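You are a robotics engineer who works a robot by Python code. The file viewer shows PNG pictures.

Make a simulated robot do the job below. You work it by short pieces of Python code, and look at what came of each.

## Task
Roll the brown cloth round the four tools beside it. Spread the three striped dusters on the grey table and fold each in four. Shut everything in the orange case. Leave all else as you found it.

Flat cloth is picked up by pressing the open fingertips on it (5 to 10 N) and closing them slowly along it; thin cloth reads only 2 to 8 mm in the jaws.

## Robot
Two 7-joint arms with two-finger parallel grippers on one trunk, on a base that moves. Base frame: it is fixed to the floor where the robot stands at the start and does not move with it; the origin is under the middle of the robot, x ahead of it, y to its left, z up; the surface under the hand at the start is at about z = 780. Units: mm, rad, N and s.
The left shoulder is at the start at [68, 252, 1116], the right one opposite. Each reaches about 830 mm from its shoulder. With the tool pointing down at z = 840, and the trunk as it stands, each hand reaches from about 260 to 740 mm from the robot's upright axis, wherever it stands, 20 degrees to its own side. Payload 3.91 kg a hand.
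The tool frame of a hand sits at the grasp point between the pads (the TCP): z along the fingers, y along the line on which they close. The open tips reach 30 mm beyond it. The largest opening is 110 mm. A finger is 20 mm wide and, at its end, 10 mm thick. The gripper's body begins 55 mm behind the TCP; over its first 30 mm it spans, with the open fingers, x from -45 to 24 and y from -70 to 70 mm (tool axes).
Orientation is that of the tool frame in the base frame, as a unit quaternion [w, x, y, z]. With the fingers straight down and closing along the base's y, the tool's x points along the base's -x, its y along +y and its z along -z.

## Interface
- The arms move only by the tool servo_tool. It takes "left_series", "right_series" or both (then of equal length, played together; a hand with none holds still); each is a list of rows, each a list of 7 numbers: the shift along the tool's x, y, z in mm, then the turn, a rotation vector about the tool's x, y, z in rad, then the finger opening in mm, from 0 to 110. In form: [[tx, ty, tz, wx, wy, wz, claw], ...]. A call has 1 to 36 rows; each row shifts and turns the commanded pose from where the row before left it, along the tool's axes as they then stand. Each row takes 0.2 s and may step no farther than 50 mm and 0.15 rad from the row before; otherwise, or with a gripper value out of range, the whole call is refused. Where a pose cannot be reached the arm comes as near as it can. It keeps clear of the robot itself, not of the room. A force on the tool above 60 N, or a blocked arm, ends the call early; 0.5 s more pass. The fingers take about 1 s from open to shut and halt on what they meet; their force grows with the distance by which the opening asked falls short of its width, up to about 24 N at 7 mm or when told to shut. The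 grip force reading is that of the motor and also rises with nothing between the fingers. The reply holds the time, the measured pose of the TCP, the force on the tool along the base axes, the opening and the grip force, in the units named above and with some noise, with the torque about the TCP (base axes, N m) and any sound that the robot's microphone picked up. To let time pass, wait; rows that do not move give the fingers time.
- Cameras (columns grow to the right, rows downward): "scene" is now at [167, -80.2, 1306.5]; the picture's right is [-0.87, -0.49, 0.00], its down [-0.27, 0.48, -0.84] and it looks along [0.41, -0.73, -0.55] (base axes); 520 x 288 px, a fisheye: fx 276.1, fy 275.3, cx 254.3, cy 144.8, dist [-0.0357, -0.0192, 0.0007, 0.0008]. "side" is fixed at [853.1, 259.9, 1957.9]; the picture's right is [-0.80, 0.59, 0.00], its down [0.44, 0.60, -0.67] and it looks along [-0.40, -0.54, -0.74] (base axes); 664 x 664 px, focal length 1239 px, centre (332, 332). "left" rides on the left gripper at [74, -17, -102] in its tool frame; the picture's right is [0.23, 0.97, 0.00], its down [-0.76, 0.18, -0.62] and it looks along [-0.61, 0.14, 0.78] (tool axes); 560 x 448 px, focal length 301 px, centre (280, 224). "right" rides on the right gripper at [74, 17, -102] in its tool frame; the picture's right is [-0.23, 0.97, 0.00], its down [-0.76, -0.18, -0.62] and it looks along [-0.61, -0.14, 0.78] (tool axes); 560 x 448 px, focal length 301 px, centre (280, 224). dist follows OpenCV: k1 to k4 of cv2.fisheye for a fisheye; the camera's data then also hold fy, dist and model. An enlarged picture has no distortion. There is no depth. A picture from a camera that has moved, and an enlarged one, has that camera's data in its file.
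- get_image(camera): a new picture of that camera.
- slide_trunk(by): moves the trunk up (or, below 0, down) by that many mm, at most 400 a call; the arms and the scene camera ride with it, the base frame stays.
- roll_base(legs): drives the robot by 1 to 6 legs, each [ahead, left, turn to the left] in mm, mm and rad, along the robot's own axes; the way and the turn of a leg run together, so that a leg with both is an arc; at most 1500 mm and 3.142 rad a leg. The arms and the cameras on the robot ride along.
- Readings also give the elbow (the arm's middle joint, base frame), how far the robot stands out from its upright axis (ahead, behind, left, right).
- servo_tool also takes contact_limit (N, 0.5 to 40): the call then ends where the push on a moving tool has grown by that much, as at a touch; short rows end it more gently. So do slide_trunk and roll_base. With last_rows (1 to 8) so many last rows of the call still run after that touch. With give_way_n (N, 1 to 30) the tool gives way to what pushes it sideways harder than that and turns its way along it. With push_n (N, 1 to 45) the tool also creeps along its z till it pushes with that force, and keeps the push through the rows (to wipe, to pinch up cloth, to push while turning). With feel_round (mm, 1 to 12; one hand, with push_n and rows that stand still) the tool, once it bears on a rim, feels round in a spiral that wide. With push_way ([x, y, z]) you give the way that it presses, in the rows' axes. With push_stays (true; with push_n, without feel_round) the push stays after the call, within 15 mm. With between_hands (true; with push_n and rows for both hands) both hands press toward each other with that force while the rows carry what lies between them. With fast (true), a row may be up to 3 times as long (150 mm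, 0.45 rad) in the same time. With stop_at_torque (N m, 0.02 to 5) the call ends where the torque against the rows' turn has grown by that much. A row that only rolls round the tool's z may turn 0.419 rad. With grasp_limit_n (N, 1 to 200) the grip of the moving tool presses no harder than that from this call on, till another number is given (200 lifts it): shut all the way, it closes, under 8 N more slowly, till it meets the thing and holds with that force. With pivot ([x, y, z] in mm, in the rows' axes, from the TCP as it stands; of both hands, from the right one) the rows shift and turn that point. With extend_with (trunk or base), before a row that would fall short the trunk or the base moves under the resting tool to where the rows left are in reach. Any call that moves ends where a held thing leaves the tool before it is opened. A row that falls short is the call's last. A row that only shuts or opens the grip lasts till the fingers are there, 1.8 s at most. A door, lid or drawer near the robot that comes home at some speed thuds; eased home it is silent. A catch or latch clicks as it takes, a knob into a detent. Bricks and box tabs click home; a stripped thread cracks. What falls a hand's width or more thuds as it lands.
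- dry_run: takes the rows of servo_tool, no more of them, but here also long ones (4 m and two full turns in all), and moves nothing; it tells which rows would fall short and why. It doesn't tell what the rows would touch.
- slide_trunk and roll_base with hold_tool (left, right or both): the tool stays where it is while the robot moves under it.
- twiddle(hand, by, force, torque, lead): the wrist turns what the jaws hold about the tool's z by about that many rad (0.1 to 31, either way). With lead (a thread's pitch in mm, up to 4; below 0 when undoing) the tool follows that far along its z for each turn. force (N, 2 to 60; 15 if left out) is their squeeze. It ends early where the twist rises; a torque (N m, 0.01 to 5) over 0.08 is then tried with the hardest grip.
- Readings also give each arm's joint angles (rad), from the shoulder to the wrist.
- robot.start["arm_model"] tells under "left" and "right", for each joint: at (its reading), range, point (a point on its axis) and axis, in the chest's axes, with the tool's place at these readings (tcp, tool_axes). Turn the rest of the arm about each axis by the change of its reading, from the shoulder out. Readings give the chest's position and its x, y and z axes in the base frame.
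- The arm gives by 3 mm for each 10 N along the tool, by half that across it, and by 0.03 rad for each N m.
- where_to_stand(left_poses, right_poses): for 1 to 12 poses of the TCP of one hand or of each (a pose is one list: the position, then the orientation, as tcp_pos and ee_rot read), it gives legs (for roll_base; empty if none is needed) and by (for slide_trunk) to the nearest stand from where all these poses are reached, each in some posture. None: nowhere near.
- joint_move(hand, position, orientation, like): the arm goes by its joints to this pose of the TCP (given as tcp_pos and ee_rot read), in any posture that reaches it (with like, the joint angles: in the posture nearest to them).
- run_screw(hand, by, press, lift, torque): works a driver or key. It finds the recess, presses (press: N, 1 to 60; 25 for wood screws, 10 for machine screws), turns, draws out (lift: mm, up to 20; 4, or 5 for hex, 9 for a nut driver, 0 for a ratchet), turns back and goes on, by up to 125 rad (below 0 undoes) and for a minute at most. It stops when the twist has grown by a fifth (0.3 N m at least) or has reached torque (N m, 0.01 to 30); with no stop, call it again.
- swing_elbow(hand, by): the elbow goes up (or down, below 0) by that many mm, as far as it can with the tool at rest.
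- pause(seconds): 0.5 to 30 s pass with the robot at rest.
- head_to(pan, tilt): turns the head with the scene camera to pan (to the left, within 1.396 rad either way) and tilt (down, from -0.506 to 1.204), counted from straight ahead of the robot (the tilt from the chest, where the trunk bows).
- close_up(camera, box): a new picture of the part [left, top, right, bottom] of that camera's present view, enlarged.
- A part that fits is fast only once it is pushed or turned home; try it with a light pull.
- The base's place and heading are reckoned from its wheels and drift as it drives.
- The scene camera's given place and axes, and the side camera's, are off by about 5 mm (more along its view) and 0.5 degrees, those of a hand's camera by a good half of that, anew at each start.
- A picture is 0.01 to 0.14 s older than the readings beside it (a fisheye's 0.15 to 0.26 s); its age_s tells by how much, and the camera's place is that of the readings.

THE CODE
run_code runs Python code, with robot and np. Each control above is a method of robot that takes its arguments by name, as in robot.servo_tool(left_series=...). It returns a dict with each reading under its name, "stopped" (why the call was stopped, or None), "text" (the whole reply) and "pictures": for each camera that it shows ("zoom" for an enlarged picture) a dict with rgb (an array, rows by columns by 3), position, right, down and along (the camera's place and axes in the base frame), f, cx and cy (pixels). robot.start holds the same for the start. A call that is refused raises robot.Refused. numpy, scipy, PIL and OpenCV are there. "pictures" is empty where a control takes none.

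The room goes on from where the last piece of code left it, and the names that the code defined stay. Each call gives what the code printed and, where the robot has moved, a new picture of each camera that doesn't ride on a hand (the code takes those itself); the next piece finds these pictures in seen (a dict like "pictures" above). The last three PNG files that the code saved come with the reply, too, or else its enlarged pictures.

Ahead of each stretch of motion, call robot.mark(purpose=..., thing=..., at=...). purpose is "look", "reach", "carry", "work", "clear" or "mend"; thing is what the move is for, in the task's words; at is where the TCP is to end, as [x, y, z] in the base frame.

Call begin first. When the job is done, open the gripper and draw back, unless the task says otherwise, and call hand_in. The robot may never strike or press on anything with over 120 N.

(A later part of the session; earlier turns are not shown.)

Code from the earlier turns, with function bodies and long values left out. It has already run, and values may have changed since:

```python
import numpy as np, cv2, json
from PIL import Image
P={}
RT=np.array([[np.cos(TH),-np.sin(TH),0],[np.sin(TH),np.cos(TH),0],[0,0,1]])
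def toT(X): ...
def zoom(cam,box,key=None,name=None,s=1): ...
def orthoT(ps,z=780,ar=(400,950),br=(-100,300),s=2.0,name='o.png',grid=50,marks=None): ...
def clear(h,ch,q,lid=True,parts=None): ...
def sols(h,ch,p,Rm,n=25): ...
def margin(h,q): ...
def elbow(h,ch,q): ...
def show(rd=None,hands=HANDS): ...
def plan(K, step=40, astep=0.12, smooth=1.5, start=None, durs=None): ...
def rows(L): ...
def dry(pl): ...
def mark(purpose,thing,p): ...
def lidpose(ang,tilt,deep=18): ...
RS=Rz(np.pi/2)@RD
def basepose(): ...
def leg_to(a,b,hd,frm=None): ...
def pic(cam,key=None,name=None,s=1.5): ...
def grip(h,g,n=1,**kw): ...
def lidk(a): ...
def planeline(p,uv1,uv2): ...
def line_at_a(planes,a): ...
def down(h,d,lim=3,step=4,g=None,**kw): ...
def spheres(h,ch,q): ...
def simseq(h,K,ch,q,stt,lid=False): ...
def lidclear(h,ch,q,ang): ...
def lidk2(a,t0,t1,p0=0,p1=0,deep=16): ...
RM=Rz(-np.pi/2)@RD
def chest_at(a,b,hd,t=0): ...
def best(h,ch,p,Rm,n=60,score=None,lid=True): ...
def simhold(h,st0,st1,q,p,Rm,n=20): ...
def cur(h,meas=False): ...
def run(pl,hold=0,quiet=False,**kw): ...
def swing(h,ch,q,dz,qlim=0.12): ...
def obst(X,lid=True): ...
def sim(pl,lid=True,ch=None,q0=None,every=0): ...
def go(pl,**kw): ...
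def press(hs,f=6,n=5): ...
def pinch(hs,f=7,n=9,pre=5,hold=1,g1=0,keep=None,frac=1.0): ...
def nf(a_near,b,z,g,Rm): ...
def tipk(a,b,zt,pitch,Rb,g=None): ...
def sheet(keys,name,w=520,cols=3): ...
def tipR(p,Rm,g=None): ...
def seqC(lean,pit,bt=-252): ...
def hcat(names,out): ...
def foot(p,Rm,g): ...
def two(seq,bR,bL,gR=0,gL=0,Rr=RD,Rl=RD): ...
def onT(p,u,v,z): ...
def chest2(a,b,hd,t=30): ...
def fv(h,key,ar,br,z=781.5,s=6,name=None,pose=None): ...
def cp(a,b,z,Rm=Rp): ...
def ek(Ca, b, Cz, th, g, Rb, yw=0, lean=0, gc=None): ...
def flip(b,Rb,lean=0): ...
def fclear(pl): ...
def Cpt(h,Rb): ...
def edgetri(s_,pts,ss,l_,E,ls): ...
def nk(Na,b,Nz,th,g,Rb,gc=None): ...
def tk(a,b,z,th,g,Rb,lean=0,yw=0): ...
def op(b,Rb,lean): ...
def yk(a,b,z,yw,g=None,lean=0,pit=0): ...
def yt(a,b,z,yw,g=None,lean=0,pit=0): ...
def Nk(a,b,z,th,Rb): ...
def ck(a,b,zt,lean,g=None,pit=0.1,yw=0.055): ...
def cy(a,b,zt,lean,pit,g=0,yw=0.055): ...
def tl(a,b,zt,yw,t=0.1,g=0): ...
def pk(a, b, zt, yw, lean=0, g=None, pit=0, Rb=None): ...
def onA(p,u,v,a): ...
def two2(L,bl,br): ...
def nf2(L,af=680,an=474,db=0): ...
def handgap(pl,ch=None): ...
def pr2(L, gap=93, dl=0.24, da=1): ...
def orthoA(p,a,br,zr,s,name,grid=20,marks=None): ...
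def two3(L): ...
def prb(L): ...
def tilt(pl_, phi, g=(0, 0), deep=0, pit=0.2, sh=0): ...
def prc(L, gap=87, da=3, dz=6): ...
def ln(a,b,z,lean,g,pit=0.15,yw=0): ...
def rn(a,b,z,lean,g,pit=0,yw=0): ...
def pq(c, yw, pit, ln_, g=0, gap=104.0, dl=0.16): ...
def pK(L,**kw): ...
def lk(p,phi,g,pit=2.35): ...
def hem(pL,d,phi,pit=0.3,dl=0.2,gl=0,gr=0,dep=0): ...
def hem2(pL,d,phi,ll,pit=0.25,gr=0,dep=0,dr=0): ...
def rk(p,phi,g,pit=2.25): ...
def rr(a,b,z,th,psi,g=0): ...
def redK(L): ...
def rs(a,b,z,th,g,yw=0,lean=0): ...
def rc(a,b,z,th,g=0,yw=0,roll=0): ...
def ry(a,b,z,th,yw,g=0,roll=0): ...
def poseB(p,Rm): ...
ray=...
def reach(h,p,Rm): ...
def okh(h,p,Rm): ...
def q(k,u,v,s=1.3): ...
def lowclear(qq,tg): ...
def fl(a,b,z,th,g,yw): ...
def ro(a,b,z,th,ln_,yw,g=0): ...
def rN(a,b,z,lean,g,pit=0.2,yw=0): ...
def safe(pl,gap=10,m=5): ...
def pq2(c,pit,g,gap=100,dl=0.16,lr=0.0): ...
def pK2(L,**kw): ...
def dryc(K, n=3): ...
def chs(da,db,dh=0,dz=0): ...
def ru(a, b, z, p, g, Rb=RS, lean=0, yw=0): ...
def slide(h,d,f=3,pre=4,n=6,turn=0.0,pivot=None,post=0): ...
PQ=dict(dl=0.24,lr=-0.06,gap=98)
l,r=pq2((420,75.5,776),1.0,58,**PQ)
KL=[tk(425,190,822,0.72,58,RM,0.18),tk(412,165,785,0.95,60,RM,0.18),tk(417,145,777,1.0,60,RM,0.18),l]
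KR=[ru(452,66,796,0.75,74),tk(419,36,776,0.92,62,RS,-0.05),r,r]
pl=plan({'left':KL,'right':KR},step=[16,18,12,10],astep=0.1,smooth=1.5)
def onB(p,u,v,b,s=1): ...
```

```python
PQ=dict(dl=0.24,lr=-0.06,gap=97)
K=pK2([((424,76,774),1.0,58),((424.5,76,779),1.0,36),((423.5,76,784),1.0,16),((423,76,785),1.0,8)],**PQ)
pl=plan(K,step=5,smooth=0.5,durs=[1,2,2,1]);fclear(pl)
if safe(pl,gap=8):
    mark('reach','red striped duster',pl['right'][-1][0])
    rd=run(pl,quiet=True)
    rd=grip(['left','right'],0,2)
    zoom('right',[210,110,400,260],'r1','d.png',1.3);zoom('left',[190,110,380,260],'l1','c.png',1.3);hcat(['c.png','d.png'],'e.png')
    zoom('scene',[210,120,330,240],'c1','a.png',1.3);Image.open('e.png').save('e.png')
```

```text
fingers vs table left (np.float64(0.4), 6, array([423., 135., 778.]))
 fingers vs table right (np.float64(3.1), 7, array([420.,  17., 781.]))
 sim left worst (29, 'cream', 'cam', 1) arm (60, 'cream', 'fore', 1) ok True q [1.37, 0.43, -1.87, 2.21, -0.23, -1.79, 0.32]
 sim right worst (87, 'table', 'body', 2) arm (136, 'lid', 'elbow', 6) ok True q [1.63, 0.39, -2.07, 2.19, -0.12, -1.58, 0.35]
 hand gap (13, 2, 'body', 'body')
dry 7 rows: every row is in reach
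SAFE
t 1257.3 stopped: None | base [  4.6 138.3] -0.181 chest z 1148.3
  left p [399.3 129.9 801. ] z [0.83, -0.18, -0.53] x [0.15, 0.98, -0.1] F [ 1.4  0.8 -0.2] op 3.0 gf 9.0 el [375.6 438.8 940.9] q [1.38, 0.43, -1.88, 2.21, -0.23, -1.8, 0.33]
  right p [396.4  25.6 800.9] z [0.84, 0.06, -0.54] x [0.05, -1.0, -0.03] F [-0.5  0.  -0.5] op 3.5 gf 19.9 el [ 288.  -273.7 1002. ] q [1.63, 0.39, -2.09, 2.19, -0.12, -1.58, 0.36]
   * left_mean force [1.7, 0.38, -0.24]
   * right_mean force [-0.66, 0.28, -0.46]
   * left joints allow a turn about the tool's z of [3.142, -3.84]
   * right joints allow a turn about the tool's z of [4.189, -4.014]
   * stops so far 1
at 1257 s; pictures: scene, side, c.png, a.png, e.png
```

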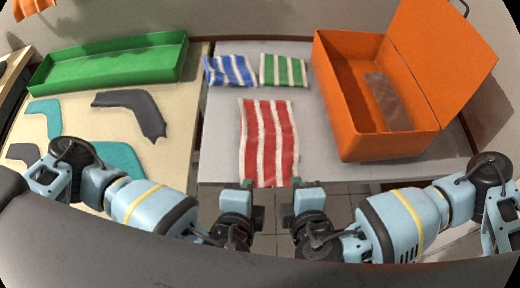

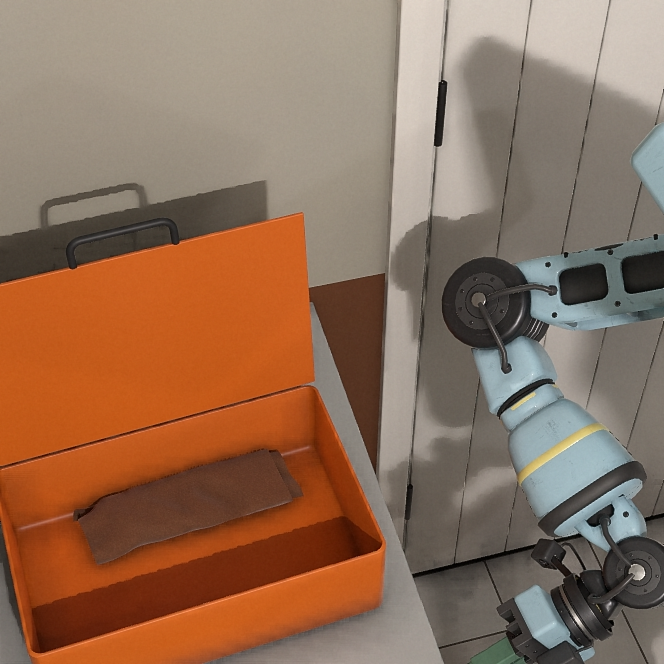

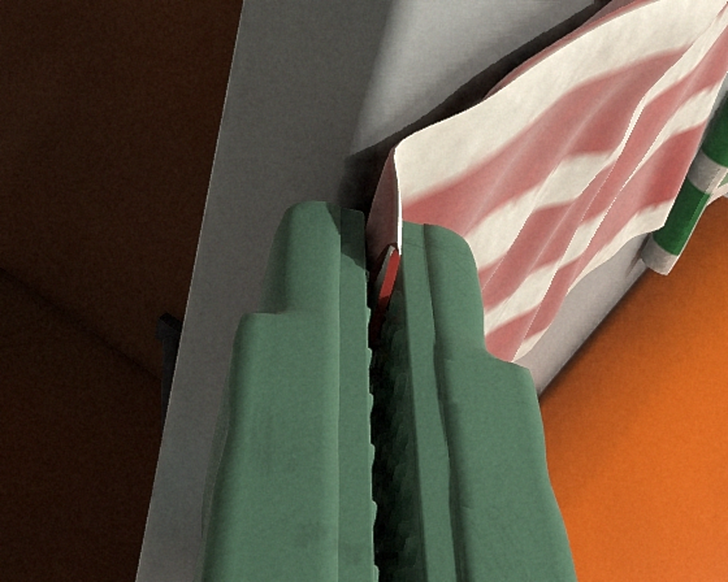

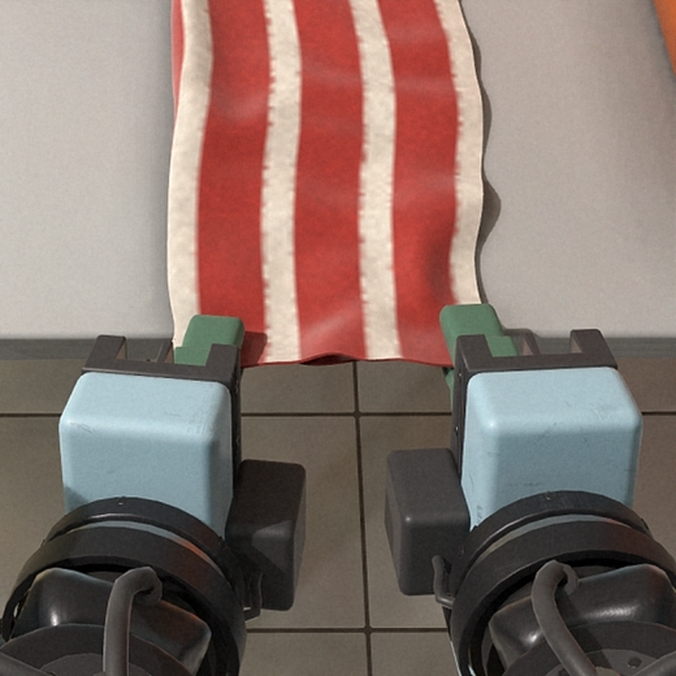

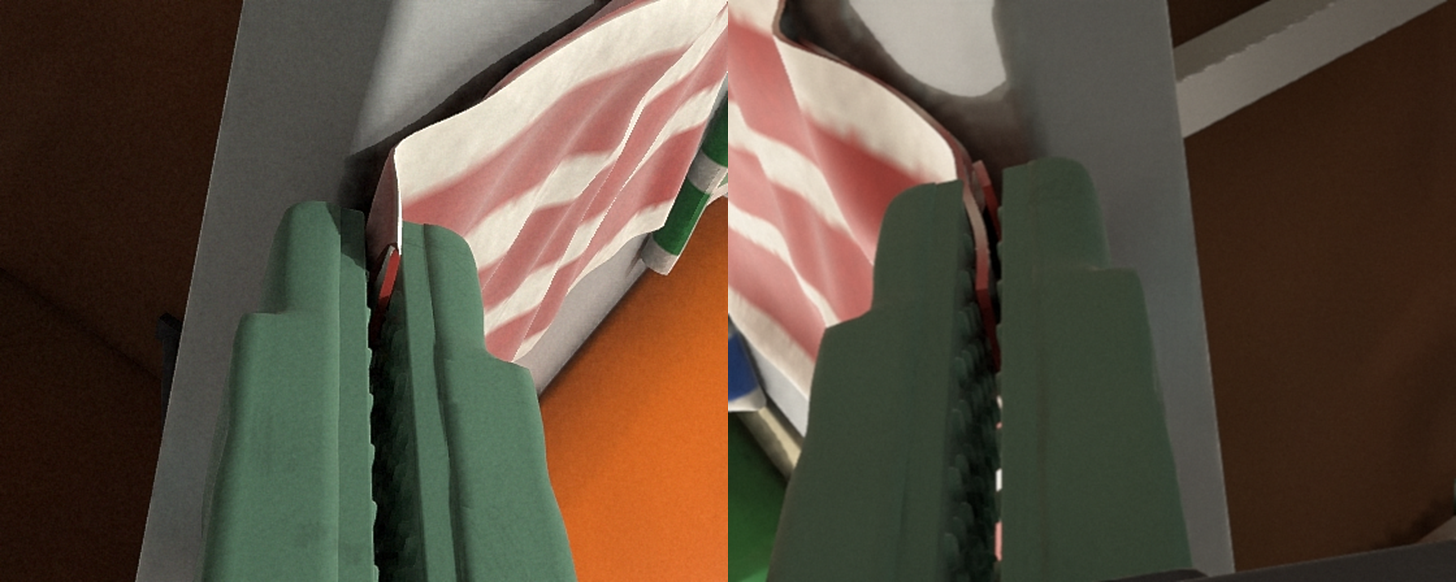

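```python
zoom('right',[255,135,325,215],'r1','d.png',1.6)
zoom('scene',[255,165,315,205],'c1','a.png',1.5)
```

```text
at 1257 s; pictures: d.png, a.png
```

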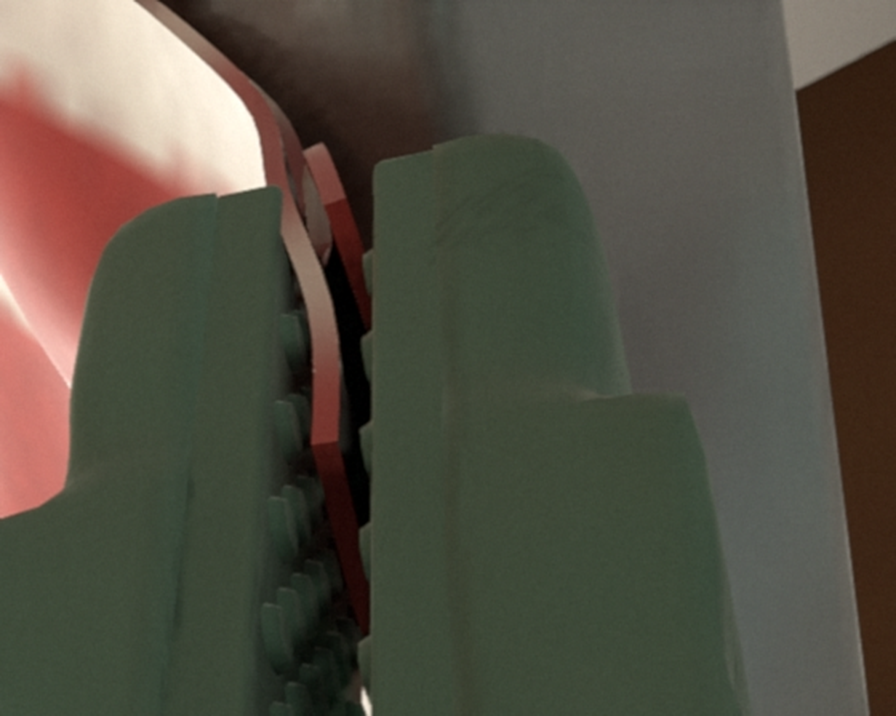

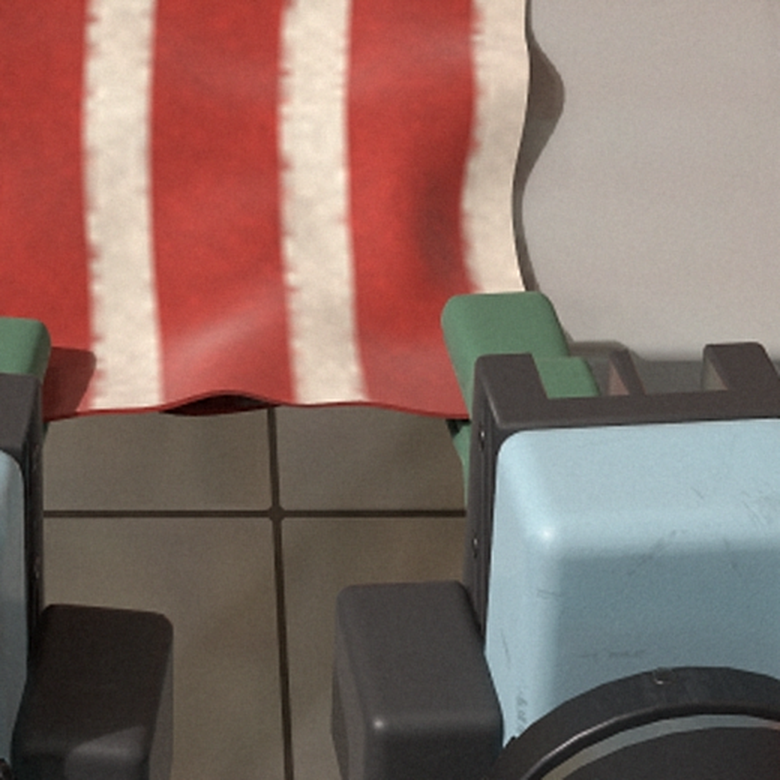

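```python
PQ=dict(dl=0.24,lr=-0.06,gap=97)
K=pK2([((426,76,815),0.92,0),((428,76,890),0.62,0),((422,76,970),0.38,0),((410,76,1026),0.25,0),((384,76,1026),0.22,0),((380,76,968),0.22,0)],**PQ)
pl=plan(K,step=[14,26,26,22,10,16],astep=0.1,smooth=2)
if safe(pl,gap=8):
    mark('work','red striped duster',pl['right'][-1][0])
    rd=run(pl,hold=3)
    pic('left','l0','c.png',1.3);pic('right','r0','d.png',1.3);hcat(['c.png','d.png'],'e.png')
    Image.open('e.png').save('e.png')
```

```text
sim left worst (38, 'cream', 'cam', 0) arm (68, 'cream', 'fore', 0) ok True q [1.71, 0.42, -1.12, 2.34, 1.28, -1.92, 0.34]
 sim right worst (94, 'table', 'body', 0) arm (114, 'lid', 'elbow', 8) ok True q [2.05, 0.44, -1.44, 2.22, 1.45, -1.61, 0.01]
 hand gap (13, 2, 'body', 'body')
dry 20 rows: every row is in reach
SAFE
t 1262.0 stopped: None | base [  4.6 138.3] -0.181 chest z 1149.5
  left p [374.7 129.3 996.7] z [0.21, -0.17, -0.96] x [0.03, 0.98, -0.17] F [ 0.   0.5 -0.4] op 3.0 gf 8.4 el [ 440.1  446.4 1124. ] q [1.96, 0.49, -1.36, 2.34, 1.38, -1.68, 0.4]
  right p [372.5  25.2 997.3] z [0.22, 0.06, -0.97] x [0.02, -1.0, -0.06] F [-0.7 -0.2 -0.4] op 3.5 gf 19.5 el [ 311.3 -292.5 1147.1] q [2.04, 0.44, -1.44, 2.22, 1.44, -1.62, 0.0]
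   * left_mean force [0.12, 0.41, -0.55]
   * right_mean force [-0.54, 0.09, -0.49]
   * left joints allow a turn about the tool's z of [3.316, -2.618]
   * right joints allow a turn about the tool's z of [2.967, -2.967]
   * stops so far 1
at 1262 s; pictures: scene, side, c.png, d.png, e.png
```

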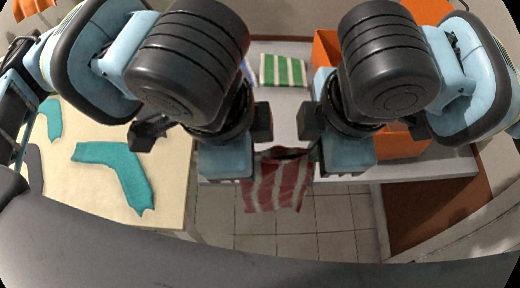

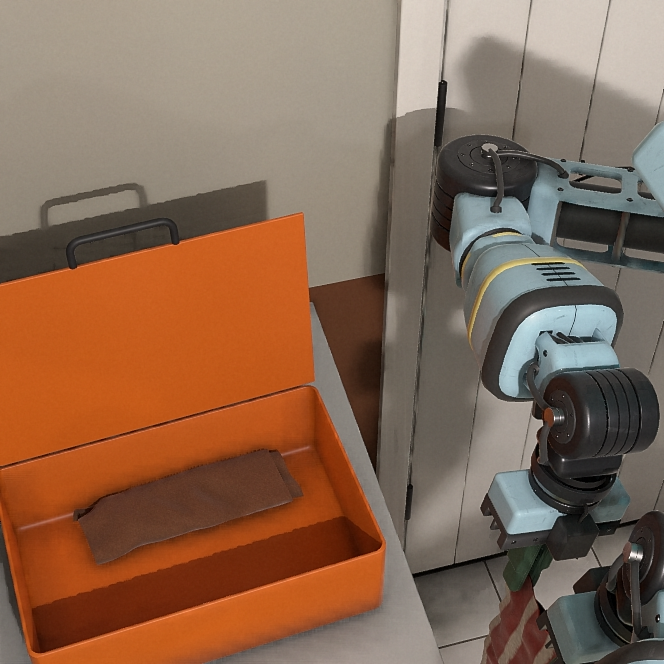

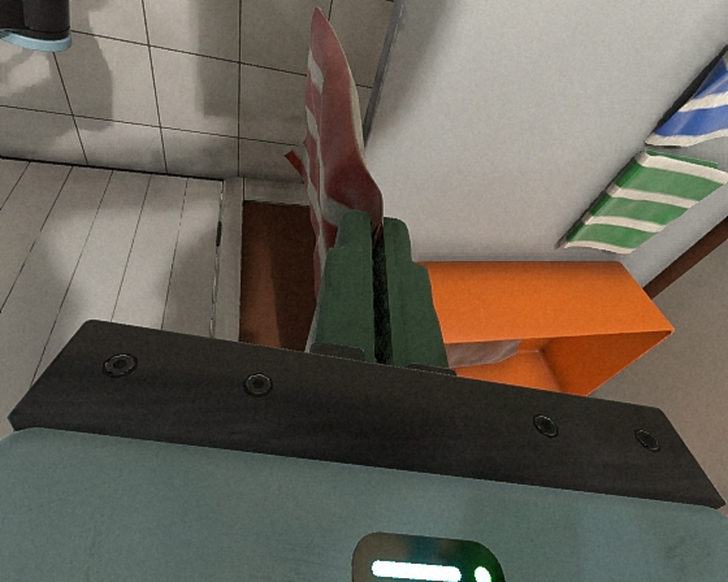

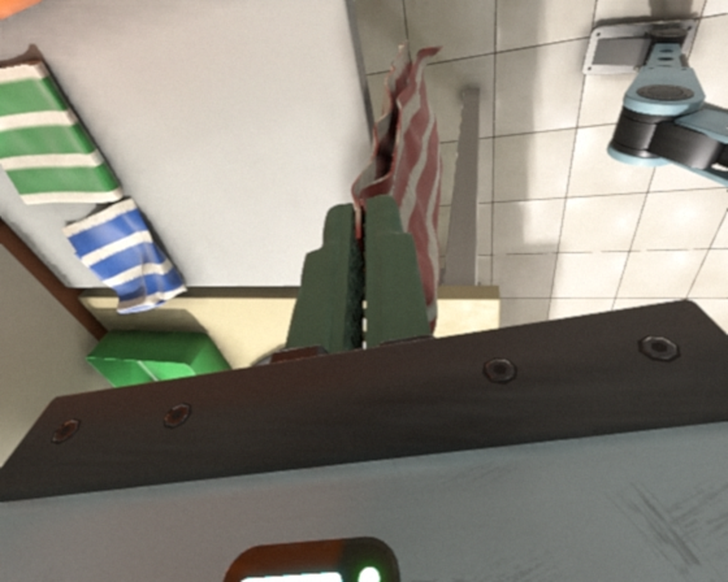

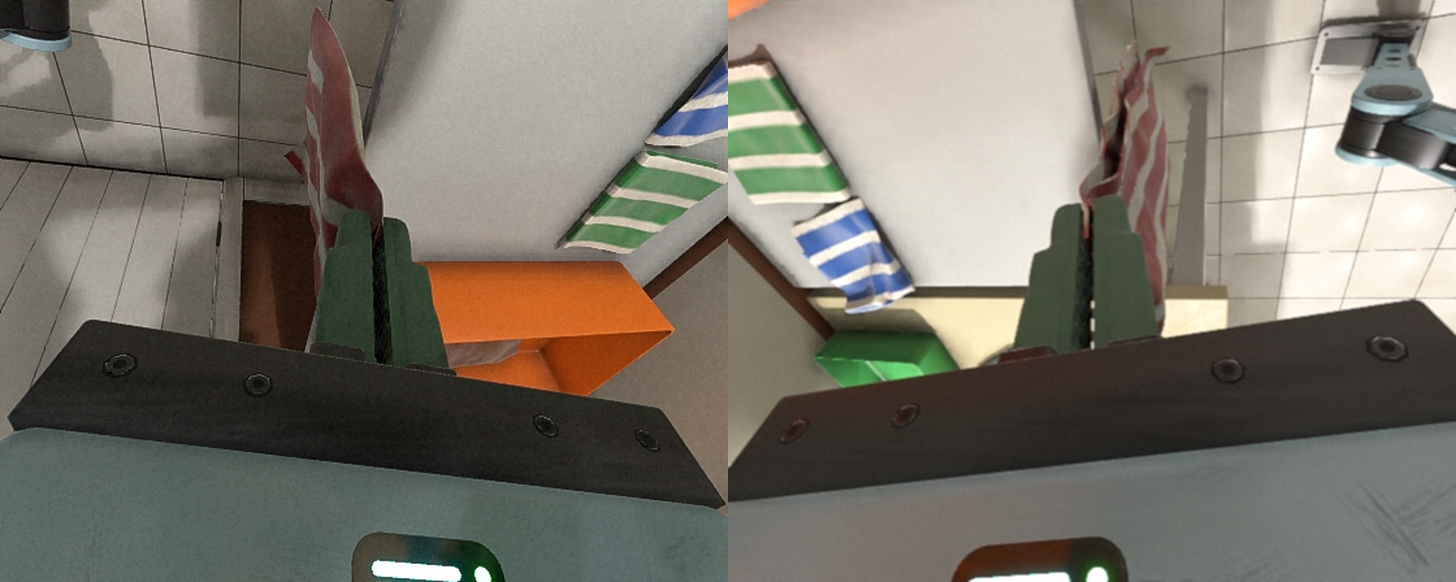

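```python
K=pK2([((425,76,946),0.18,0),((480,76,918),0.12,0),((528,76,900),0.12,0)],**PQ)
pl=plan(K,step=[16,16,14],astep=0.1,smooth=1.5)
if safe(pl,gap=8):
    mark('work','red striped duster',pl['right'][-1][0])
    rd=run(pl,hold=2)
    pic('left','l0','c.png',1.3);pic('right','r0','d.png',1.3);hcat(['c.png','d.png'],'e.png')
    zoom('scene',[210,120,330,240],'c1','a.png',1.3);Image.open('e.png').save('e.png')
```

```text
sim left worst (193, 'table', 'body', 13) arm (241, 'cream', 'elbow', 12) ok True q [1.84, 0.54, -1.41, 1.81, 1.33, -1.48, -0.15]
 sim right worst (109, 'lid', 'elbow', 8) arm (109, 'lid', 'elbow', 8) ok True q [1.94, 0.28, -1.51, 1.56, 1.4, -1.49, -0.48]
 hand gap (13, 0, 'body', 'body')
dry 13 rows: every row is in reach
SAFE
t 1265.4 stopped: None | base [  4.6 138.3] -0.181 chest z 1149.5
  left p [525.8 129.5 929. ] z [0.12, -0.18, -0.98] x [0.03, 0.98, -0.18] F [-0.3  0.5 -0.5] op 3.0 gf 8.9 el [ 432.5  463.9 1087. ] q [1.84, 0.54, -1.4, 1.82, 1.33, -1.48, -0.15]
  right p [522.5  25.2 929.7] z [0.13, 0.06, -0.99] x [0.0, -1.0, -0.06] F [-0.6 -0.  -0.6] op 3.5 gf 19.5 el [ 332.  -246.3 1112.1] q [1.94, 0.29, -1.52, 1.57, 1.4, -1.49, -0.47]
   * left_mean force [-0.14, 0.54, -0.55]
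   * right_mean force [-0.46, 0.19, -0.47]
   * left joints allow a turn about the tool's z of [2.793, -3.316]
   * right joints allow a turn about the tool's z of [3.491, -2.443]
   * stops so far 1
at 1266 s; pictures: scene, side, d.png, a.png, e.png
```

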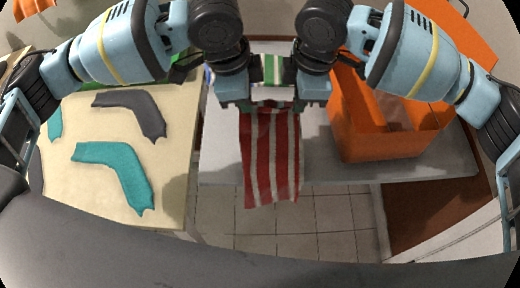

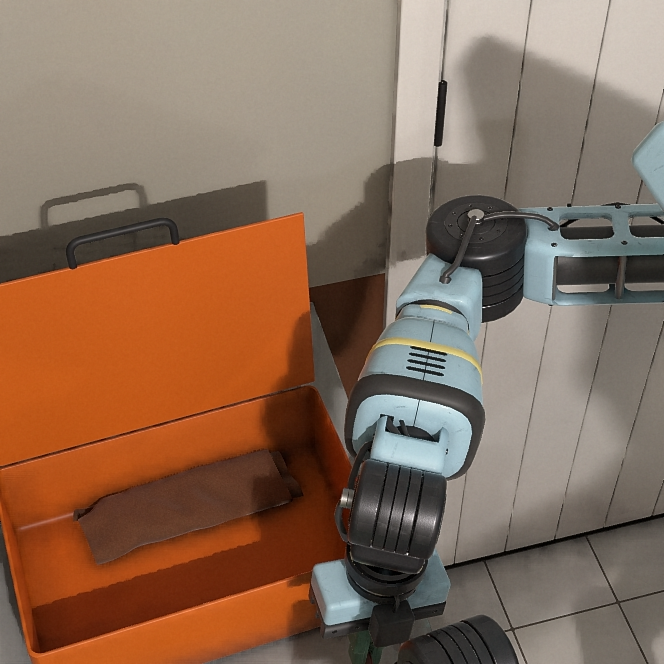

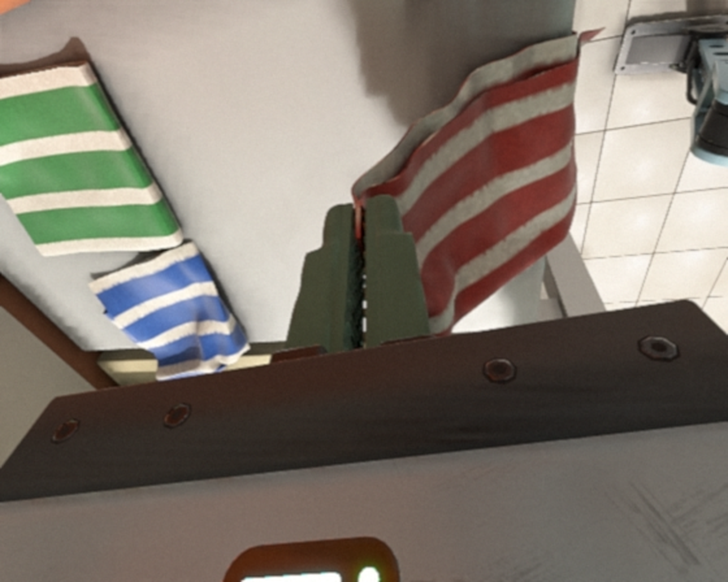

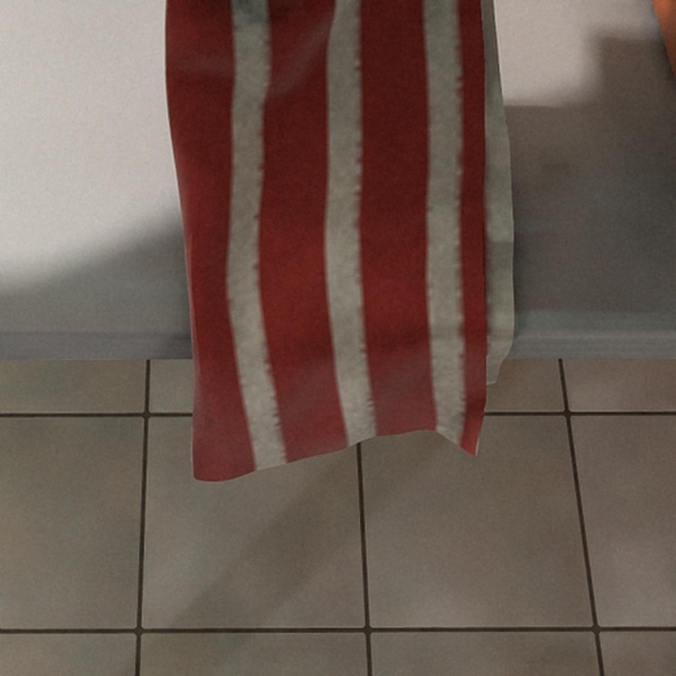

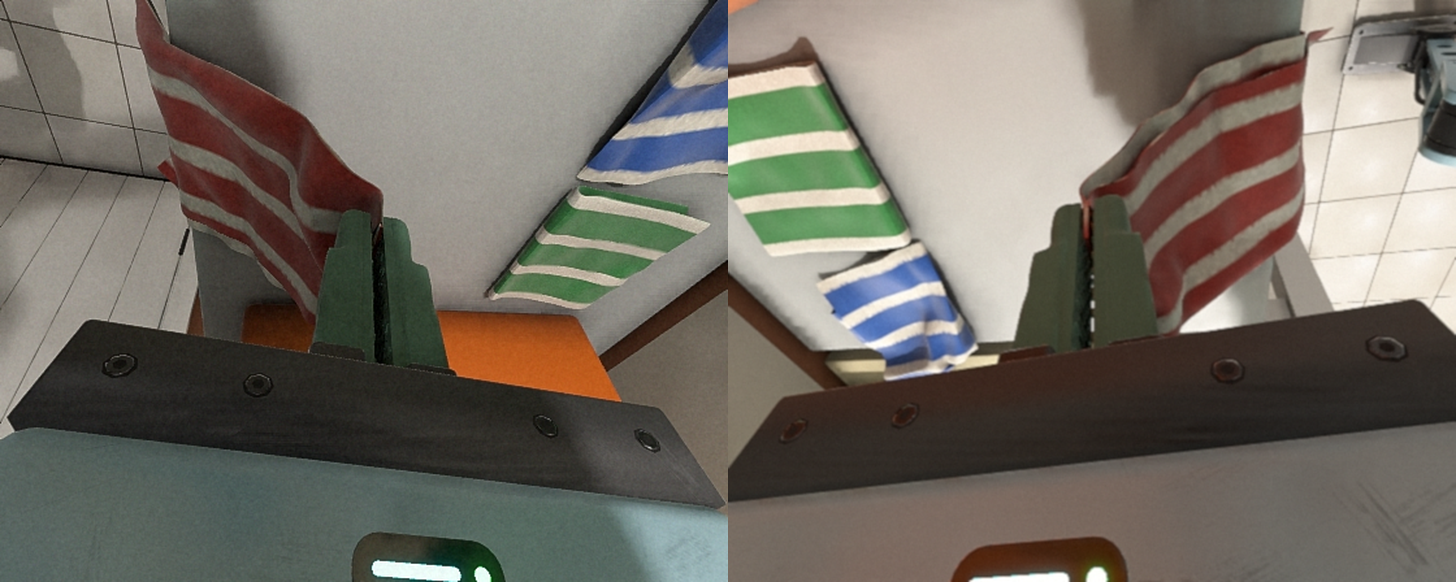

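```python
K=pK2([((580,76,896),0.12,0)],**PQ)
pl=plan(K,step=14,astep=0.1,smooth=1.5)
if safe(pl,gap=8):
    mark('work','red striped duster',pl['right'][-1][0])
    rd=run(pl,hold=2)
    pic('left','l0','c.png',1.3);pic('right','r0','d.png',1.3);hcat(['c.png','d.png'],'e.png')
    zoom('scene',[210,110,330,230],'c1');orthoT(P['c1'],782,(370,560),(-20,180),4,'a.png',10);Image.open('e.png').save('e.png')
```

```text
sim left worst (189, 'table', 'body', 5) arm (239, 'cream', 'elbow', 0) ok True q [1.85, 0.49, -1.4, 1.6, 1.35, -1.45, -0.31]
 sim right worst (108, 'caseL', 'cam', 5) arm (110, 'lid', 'elbow', 0) ok True q [1.94, 0.18, -1.51, 1.29, 1.41, -1.47, -0.65]
 hand gap (13, 6, 'body', 'body')
dry 6 rows: every row is in reach
SAFE
t 1267.3 stopped: None | base [  4.6 138.3] -0.181 chest z 1149.5
  left p [577.5 129.7 925.7] z [0.12, -0.18, -0.98] x [0.02, 0.98, -0.18] F [-0.3  0.1 -0.4] op 3.0 gf 9.0 el [ 436.4  447.9 1086.9] q [1.84, 0.49, -1.39, 1.6, 1.35, -1.46, -0.31]
  right p [575.7  26.1 925.5] z [0.11, 0.06, -0.99] x [0.0, -1.0, -0.06] F [-0.6 -0.2 -0.4] op 3.5 gf 19.2 el [ 344.6 -211.3 1109.9] q [1.93, 0.18, -1.5, 1.28, 1.41, -1.48, -0.65]
   * left_mean force [-0.09, 0.27, -0.38]
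   * right_mean force [-0.58, -0.06, -0.48]
   * left joints allow a turn about the tool's z of [2.618, -3.665]
   * right joints allow a turn about the tool's z of [3.665, -2.269]
   * stops so far 1
at 1268 s; pictures: scene, side, d.png, a.png, e.png
```

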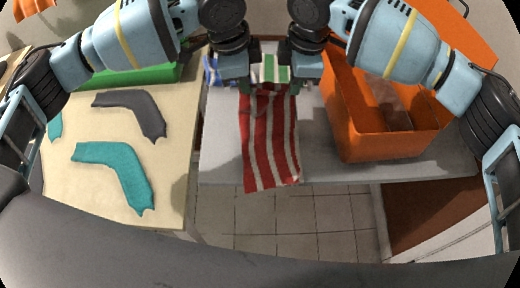

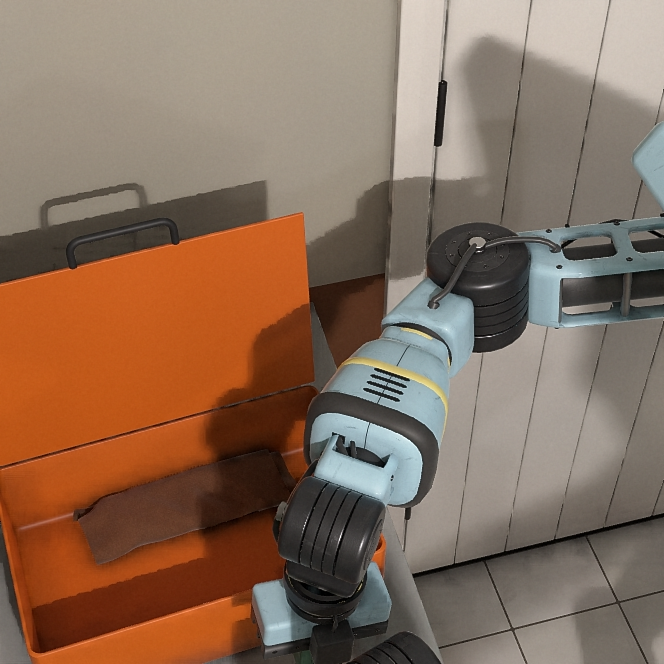

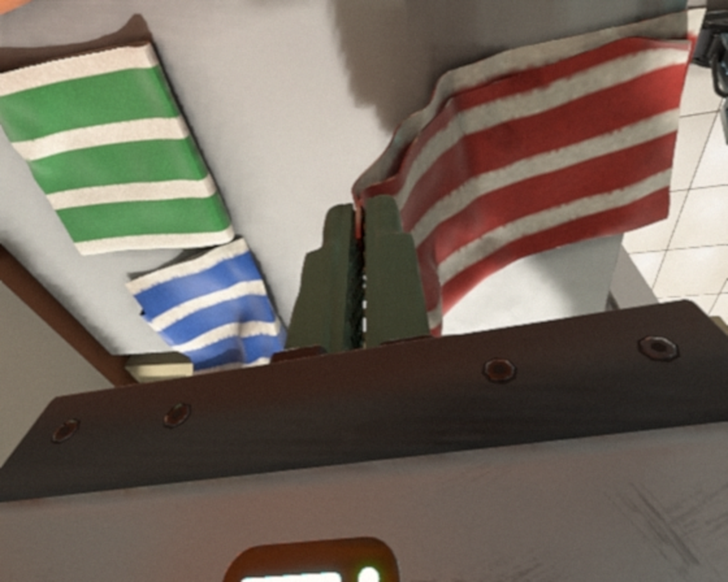

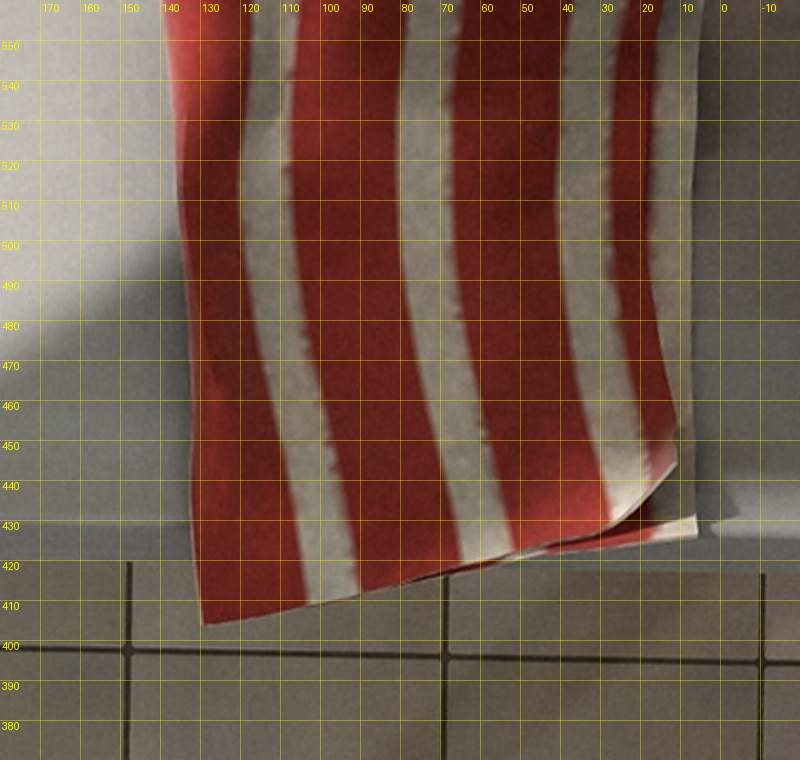

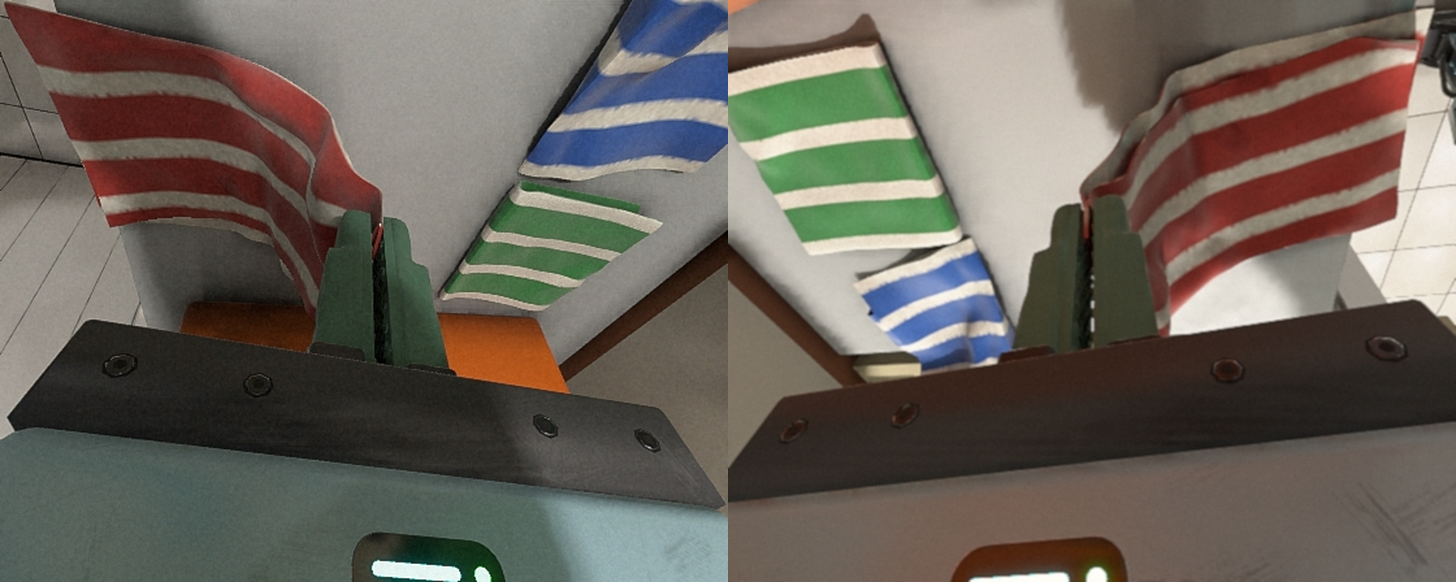

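```python
def pq3(c,yw,pit,g,gap=97,dl=0.24,lr=-0.06): return pq(c,yw,pit,lr,g,gap=gap,dl=dl)
def pK3(L,**kw):
    ks=[pq3(*k,**kw) for k in L];return {'left':[k[0] for k in ks],'right':[k[1] for k in ks]}
K=pK3([((540,75,900),0.02,0.35,0),((490,74,882),0.07,0.62,0),((455,72,848),0.12,0.85,0),((437,71,815),0.15,1.0,0),((433,70,803),0.15,1.0,0)])
pl=plan(K,step=[18,18,16,12,8],astep=0.1,smooth=1.5)
if safe(pl,gap=8):
    mark('work','red striped duster',pl['right'][-1][0])
    rd=run(pl,hold=2)
    zoom('right',[140,40,420,260],'r1','d.png',1.3);zoom('left',[150,40,430,260],'l1','c.png',1.3);hcat(['c.png','d.png'],'e.png')
    zoom('scene',[220,110,330,220],'c1','a.png',1.4);Image.open('e.png').save('e.png')
```

```text
sim left worst (67, 'cream', 'cam', 17) arm (101, 'cream', 'fore', 17) ok True q [1.65, 0.23, -2.06, 2.17, 0.11, -1.98, 0.69]
 sim right worst (79, 'caseN', 'cam', 8) arm (109, 'lid', 'elbow', 3) ok True q [1.59, 0.55, -1.94, 2.23, -0.14, -1.34, 0.13]
 hand gap (13, 0, 'body', 'body')
dry 17 rows: every row is in reach
SAFE
t 1271.5 stopped: None | base [  4.6 138.3] -0.181 chest z 1148.0
  left p [402.5 120.8 819. ] z [0.84, -0.05, -0.53] x [0.0, 1.0, -0.09] F [ 1.8 -0.2 -0.1] op 3.0 gf 8.2 el [414.4 376.5 991. ] q [1.61, 0.26, -2.02, 2.18, 0.06, -1.98, 0.63]
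  right p [414.4  15.8 819.4] z [0.82, 0.19, -0.54] x [0.2, -0.98, -0.03] F [-0.8  1.4 -0.4] op 3.5 gf 19.9 el [ 258.4 -316.9 1003.1] q [1.6, 0.55, -1.95, 2.23, -0.14, -1.34, 0.13]
   * left_mean force [1.63, -0.69, -0.37]
   * right_mean force [-0.32, 1.6, -0.38]
   * left joints allow a turn about the tool's z of [2.443, -3.665]
   * right joints allow a turn about the tool's z of [4.538, -3.84]
   * stops so far 1
at 1272 s; pictures: scene, side, c.png, a.png, e.png
```

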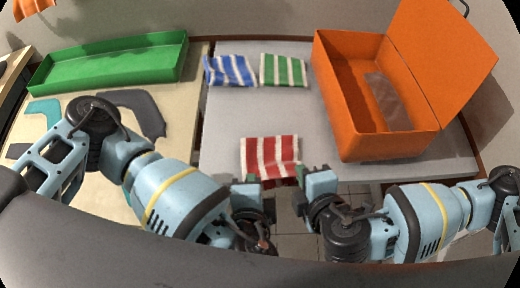

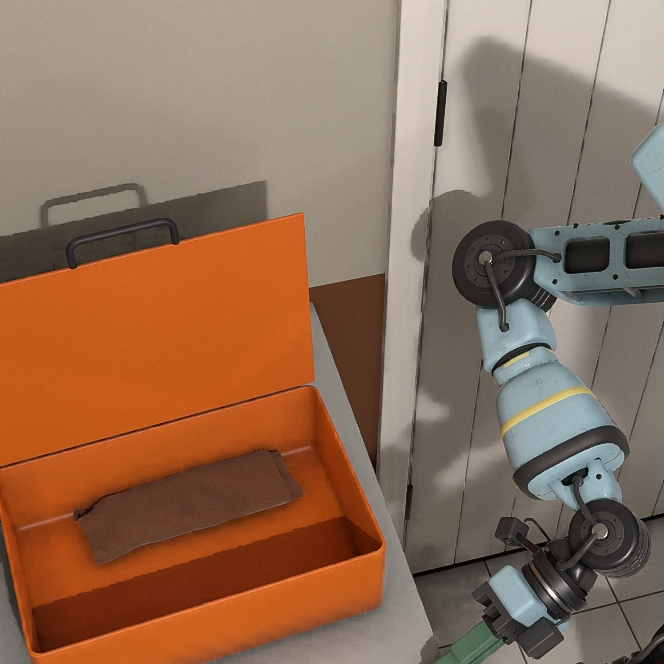

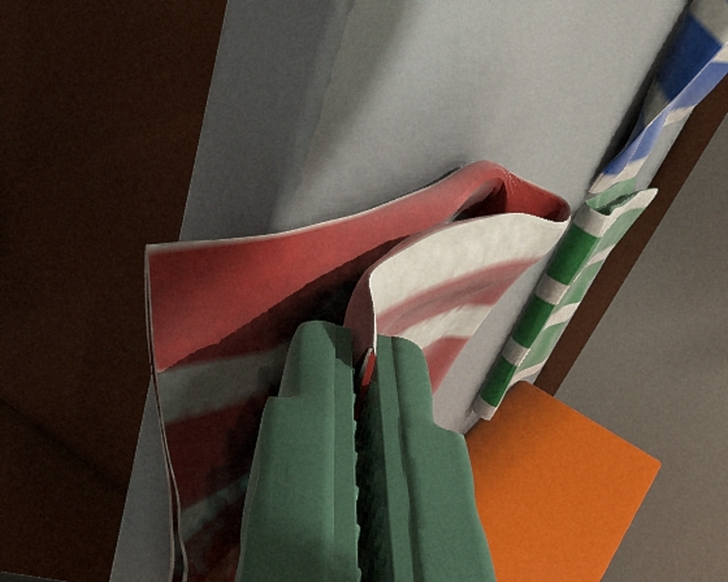

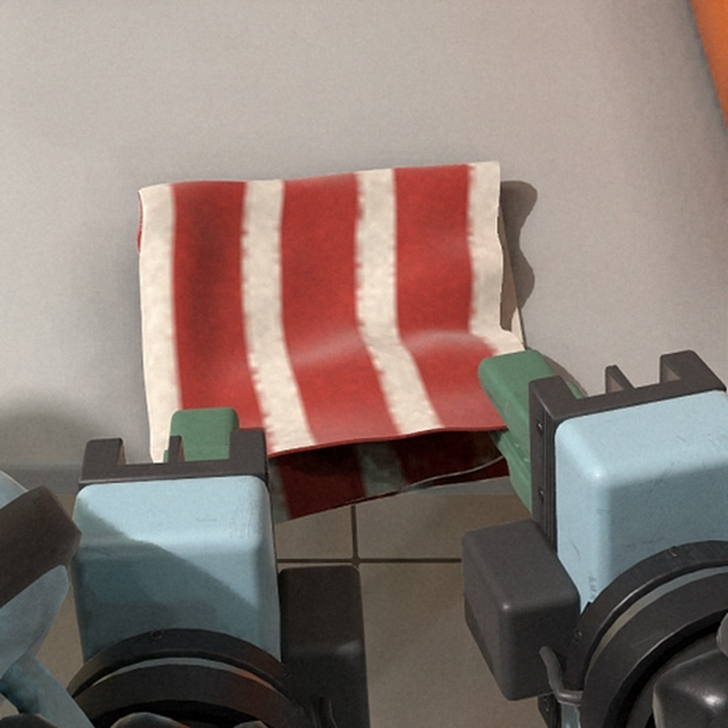

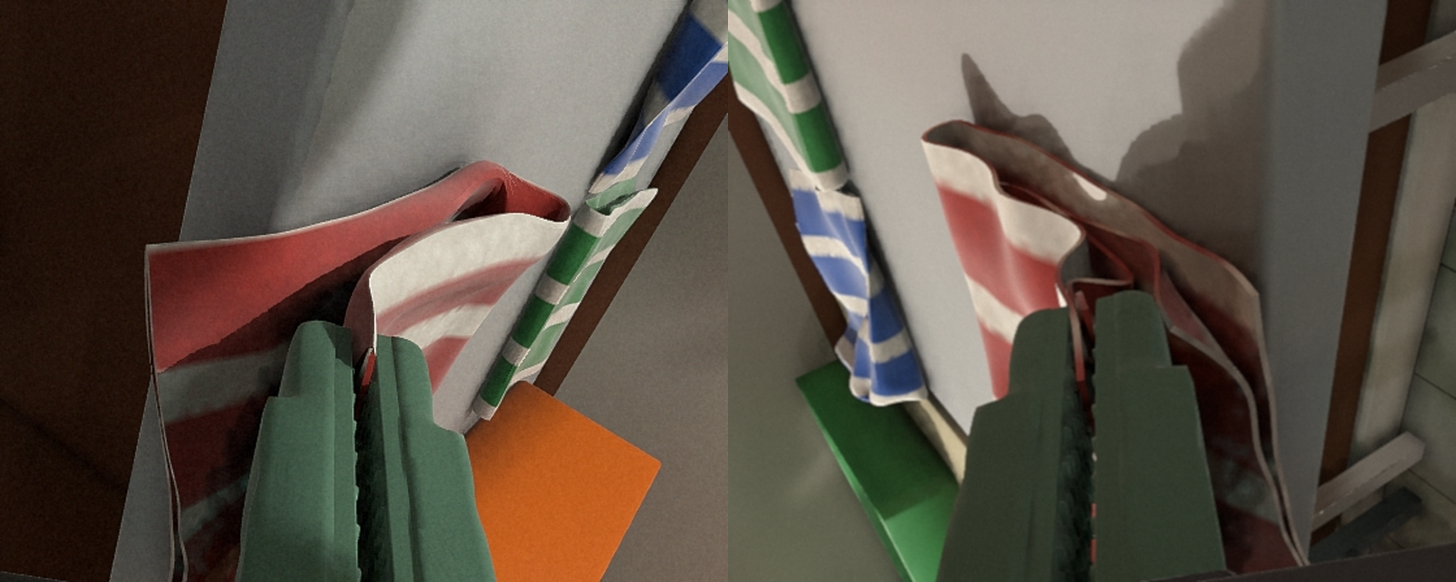

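```python
K=pK3([((434,70,797),0.15,0.98,0),((434,70,799),0.15,0.95,14),((420,68,798),0.15,0.85,16),((402,65,800),0.13,0.78,20),((396,66,830),0.08,0.72,36)])
K['left'][-1]=tk(400,150,835,0.68,30,RM,0.18)
pl=plan(K,step=[5,5,6,8,14],astep=0.08,smooth=1.0,durs=[0,3,0,0,0]);fclear(pl)
if safe(pl,gap=8):
    mark('clear','red striped duster',pl['right'][-1][0])
    rd=run(pl,hold=2)
    pic('left','l0','c.png',1.3);pic('right','r0','d.png',1.3);hcat(['c.png','d.png'],'e.png')
    zoom('scene',[220,110,330,220],'c1','a.png',1.4);orthoT(P['c1'],785,(370,570),(-20,180),4,'b.png',10);Image.open('e.png').save('e.png')
```

```text
fingers vs table left (np.float64(6.2), 4, array([419., 128., 785.]))
 fingers vs table right (np.float64(4.3), 6, array([424.,   8., 784.]))
 sim left worst (64, 'cream', 'cam', 2) arm (96, 'cream', 'fore', 2) ok True q [1.71, 0.5, -1.86, 2.46, 0.38, -1.75, 0.51]
 sim right worst (81, 'table', 'body', 2) arm (138, 'wallR', 'elbow', 8) ok True q [1.7, 0.52, -1.83, 2.37, 0.34, -1.51, 0.1]
 hand gap (13, 2, 'body', 'body')
dry 14 rows: every row is in reach
SAFE
t 1275.0 stopped: None | base [  4.6 138.3] -0.181 chest z 1148.7
  left p [380.7 155.3 857.8] z [0.62, -0.18, -0.77] x [0.11, 0.98, -0.14] F [ 0.9  1.2 -0.3] op 29.7 gf 0.0 el [ 419.1  454.4 1025.8] q [1.68, 0.5, -1.84, 2.45, 0.37, -1.77, 0.49]
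  right p [379.6  14.  852.8] z [0.65, 0.12, -0.75] x [0.12, -0.99, -0.05] F [-0.5  0.1 -0.4] op 36.8 gf 0.1 el [ 274.5 -314.3 1030. ] q [1.68, 0.53, -1.82, 2.37, 0.34, -1.5, 0.09]
   * left_mean force [1.22, 0.91, -0.12]
   * right_mean force [-0.57, 0.32, -0.36]
   * left joints allow a turn about the tool's z of [3.316, -4.014]
   * right joints allow a turn about the tool's z of [4.363, -4.014]
   * stops so far 1
at 1275 s; pictures: scene, side, a.png, b.png, e.png
```

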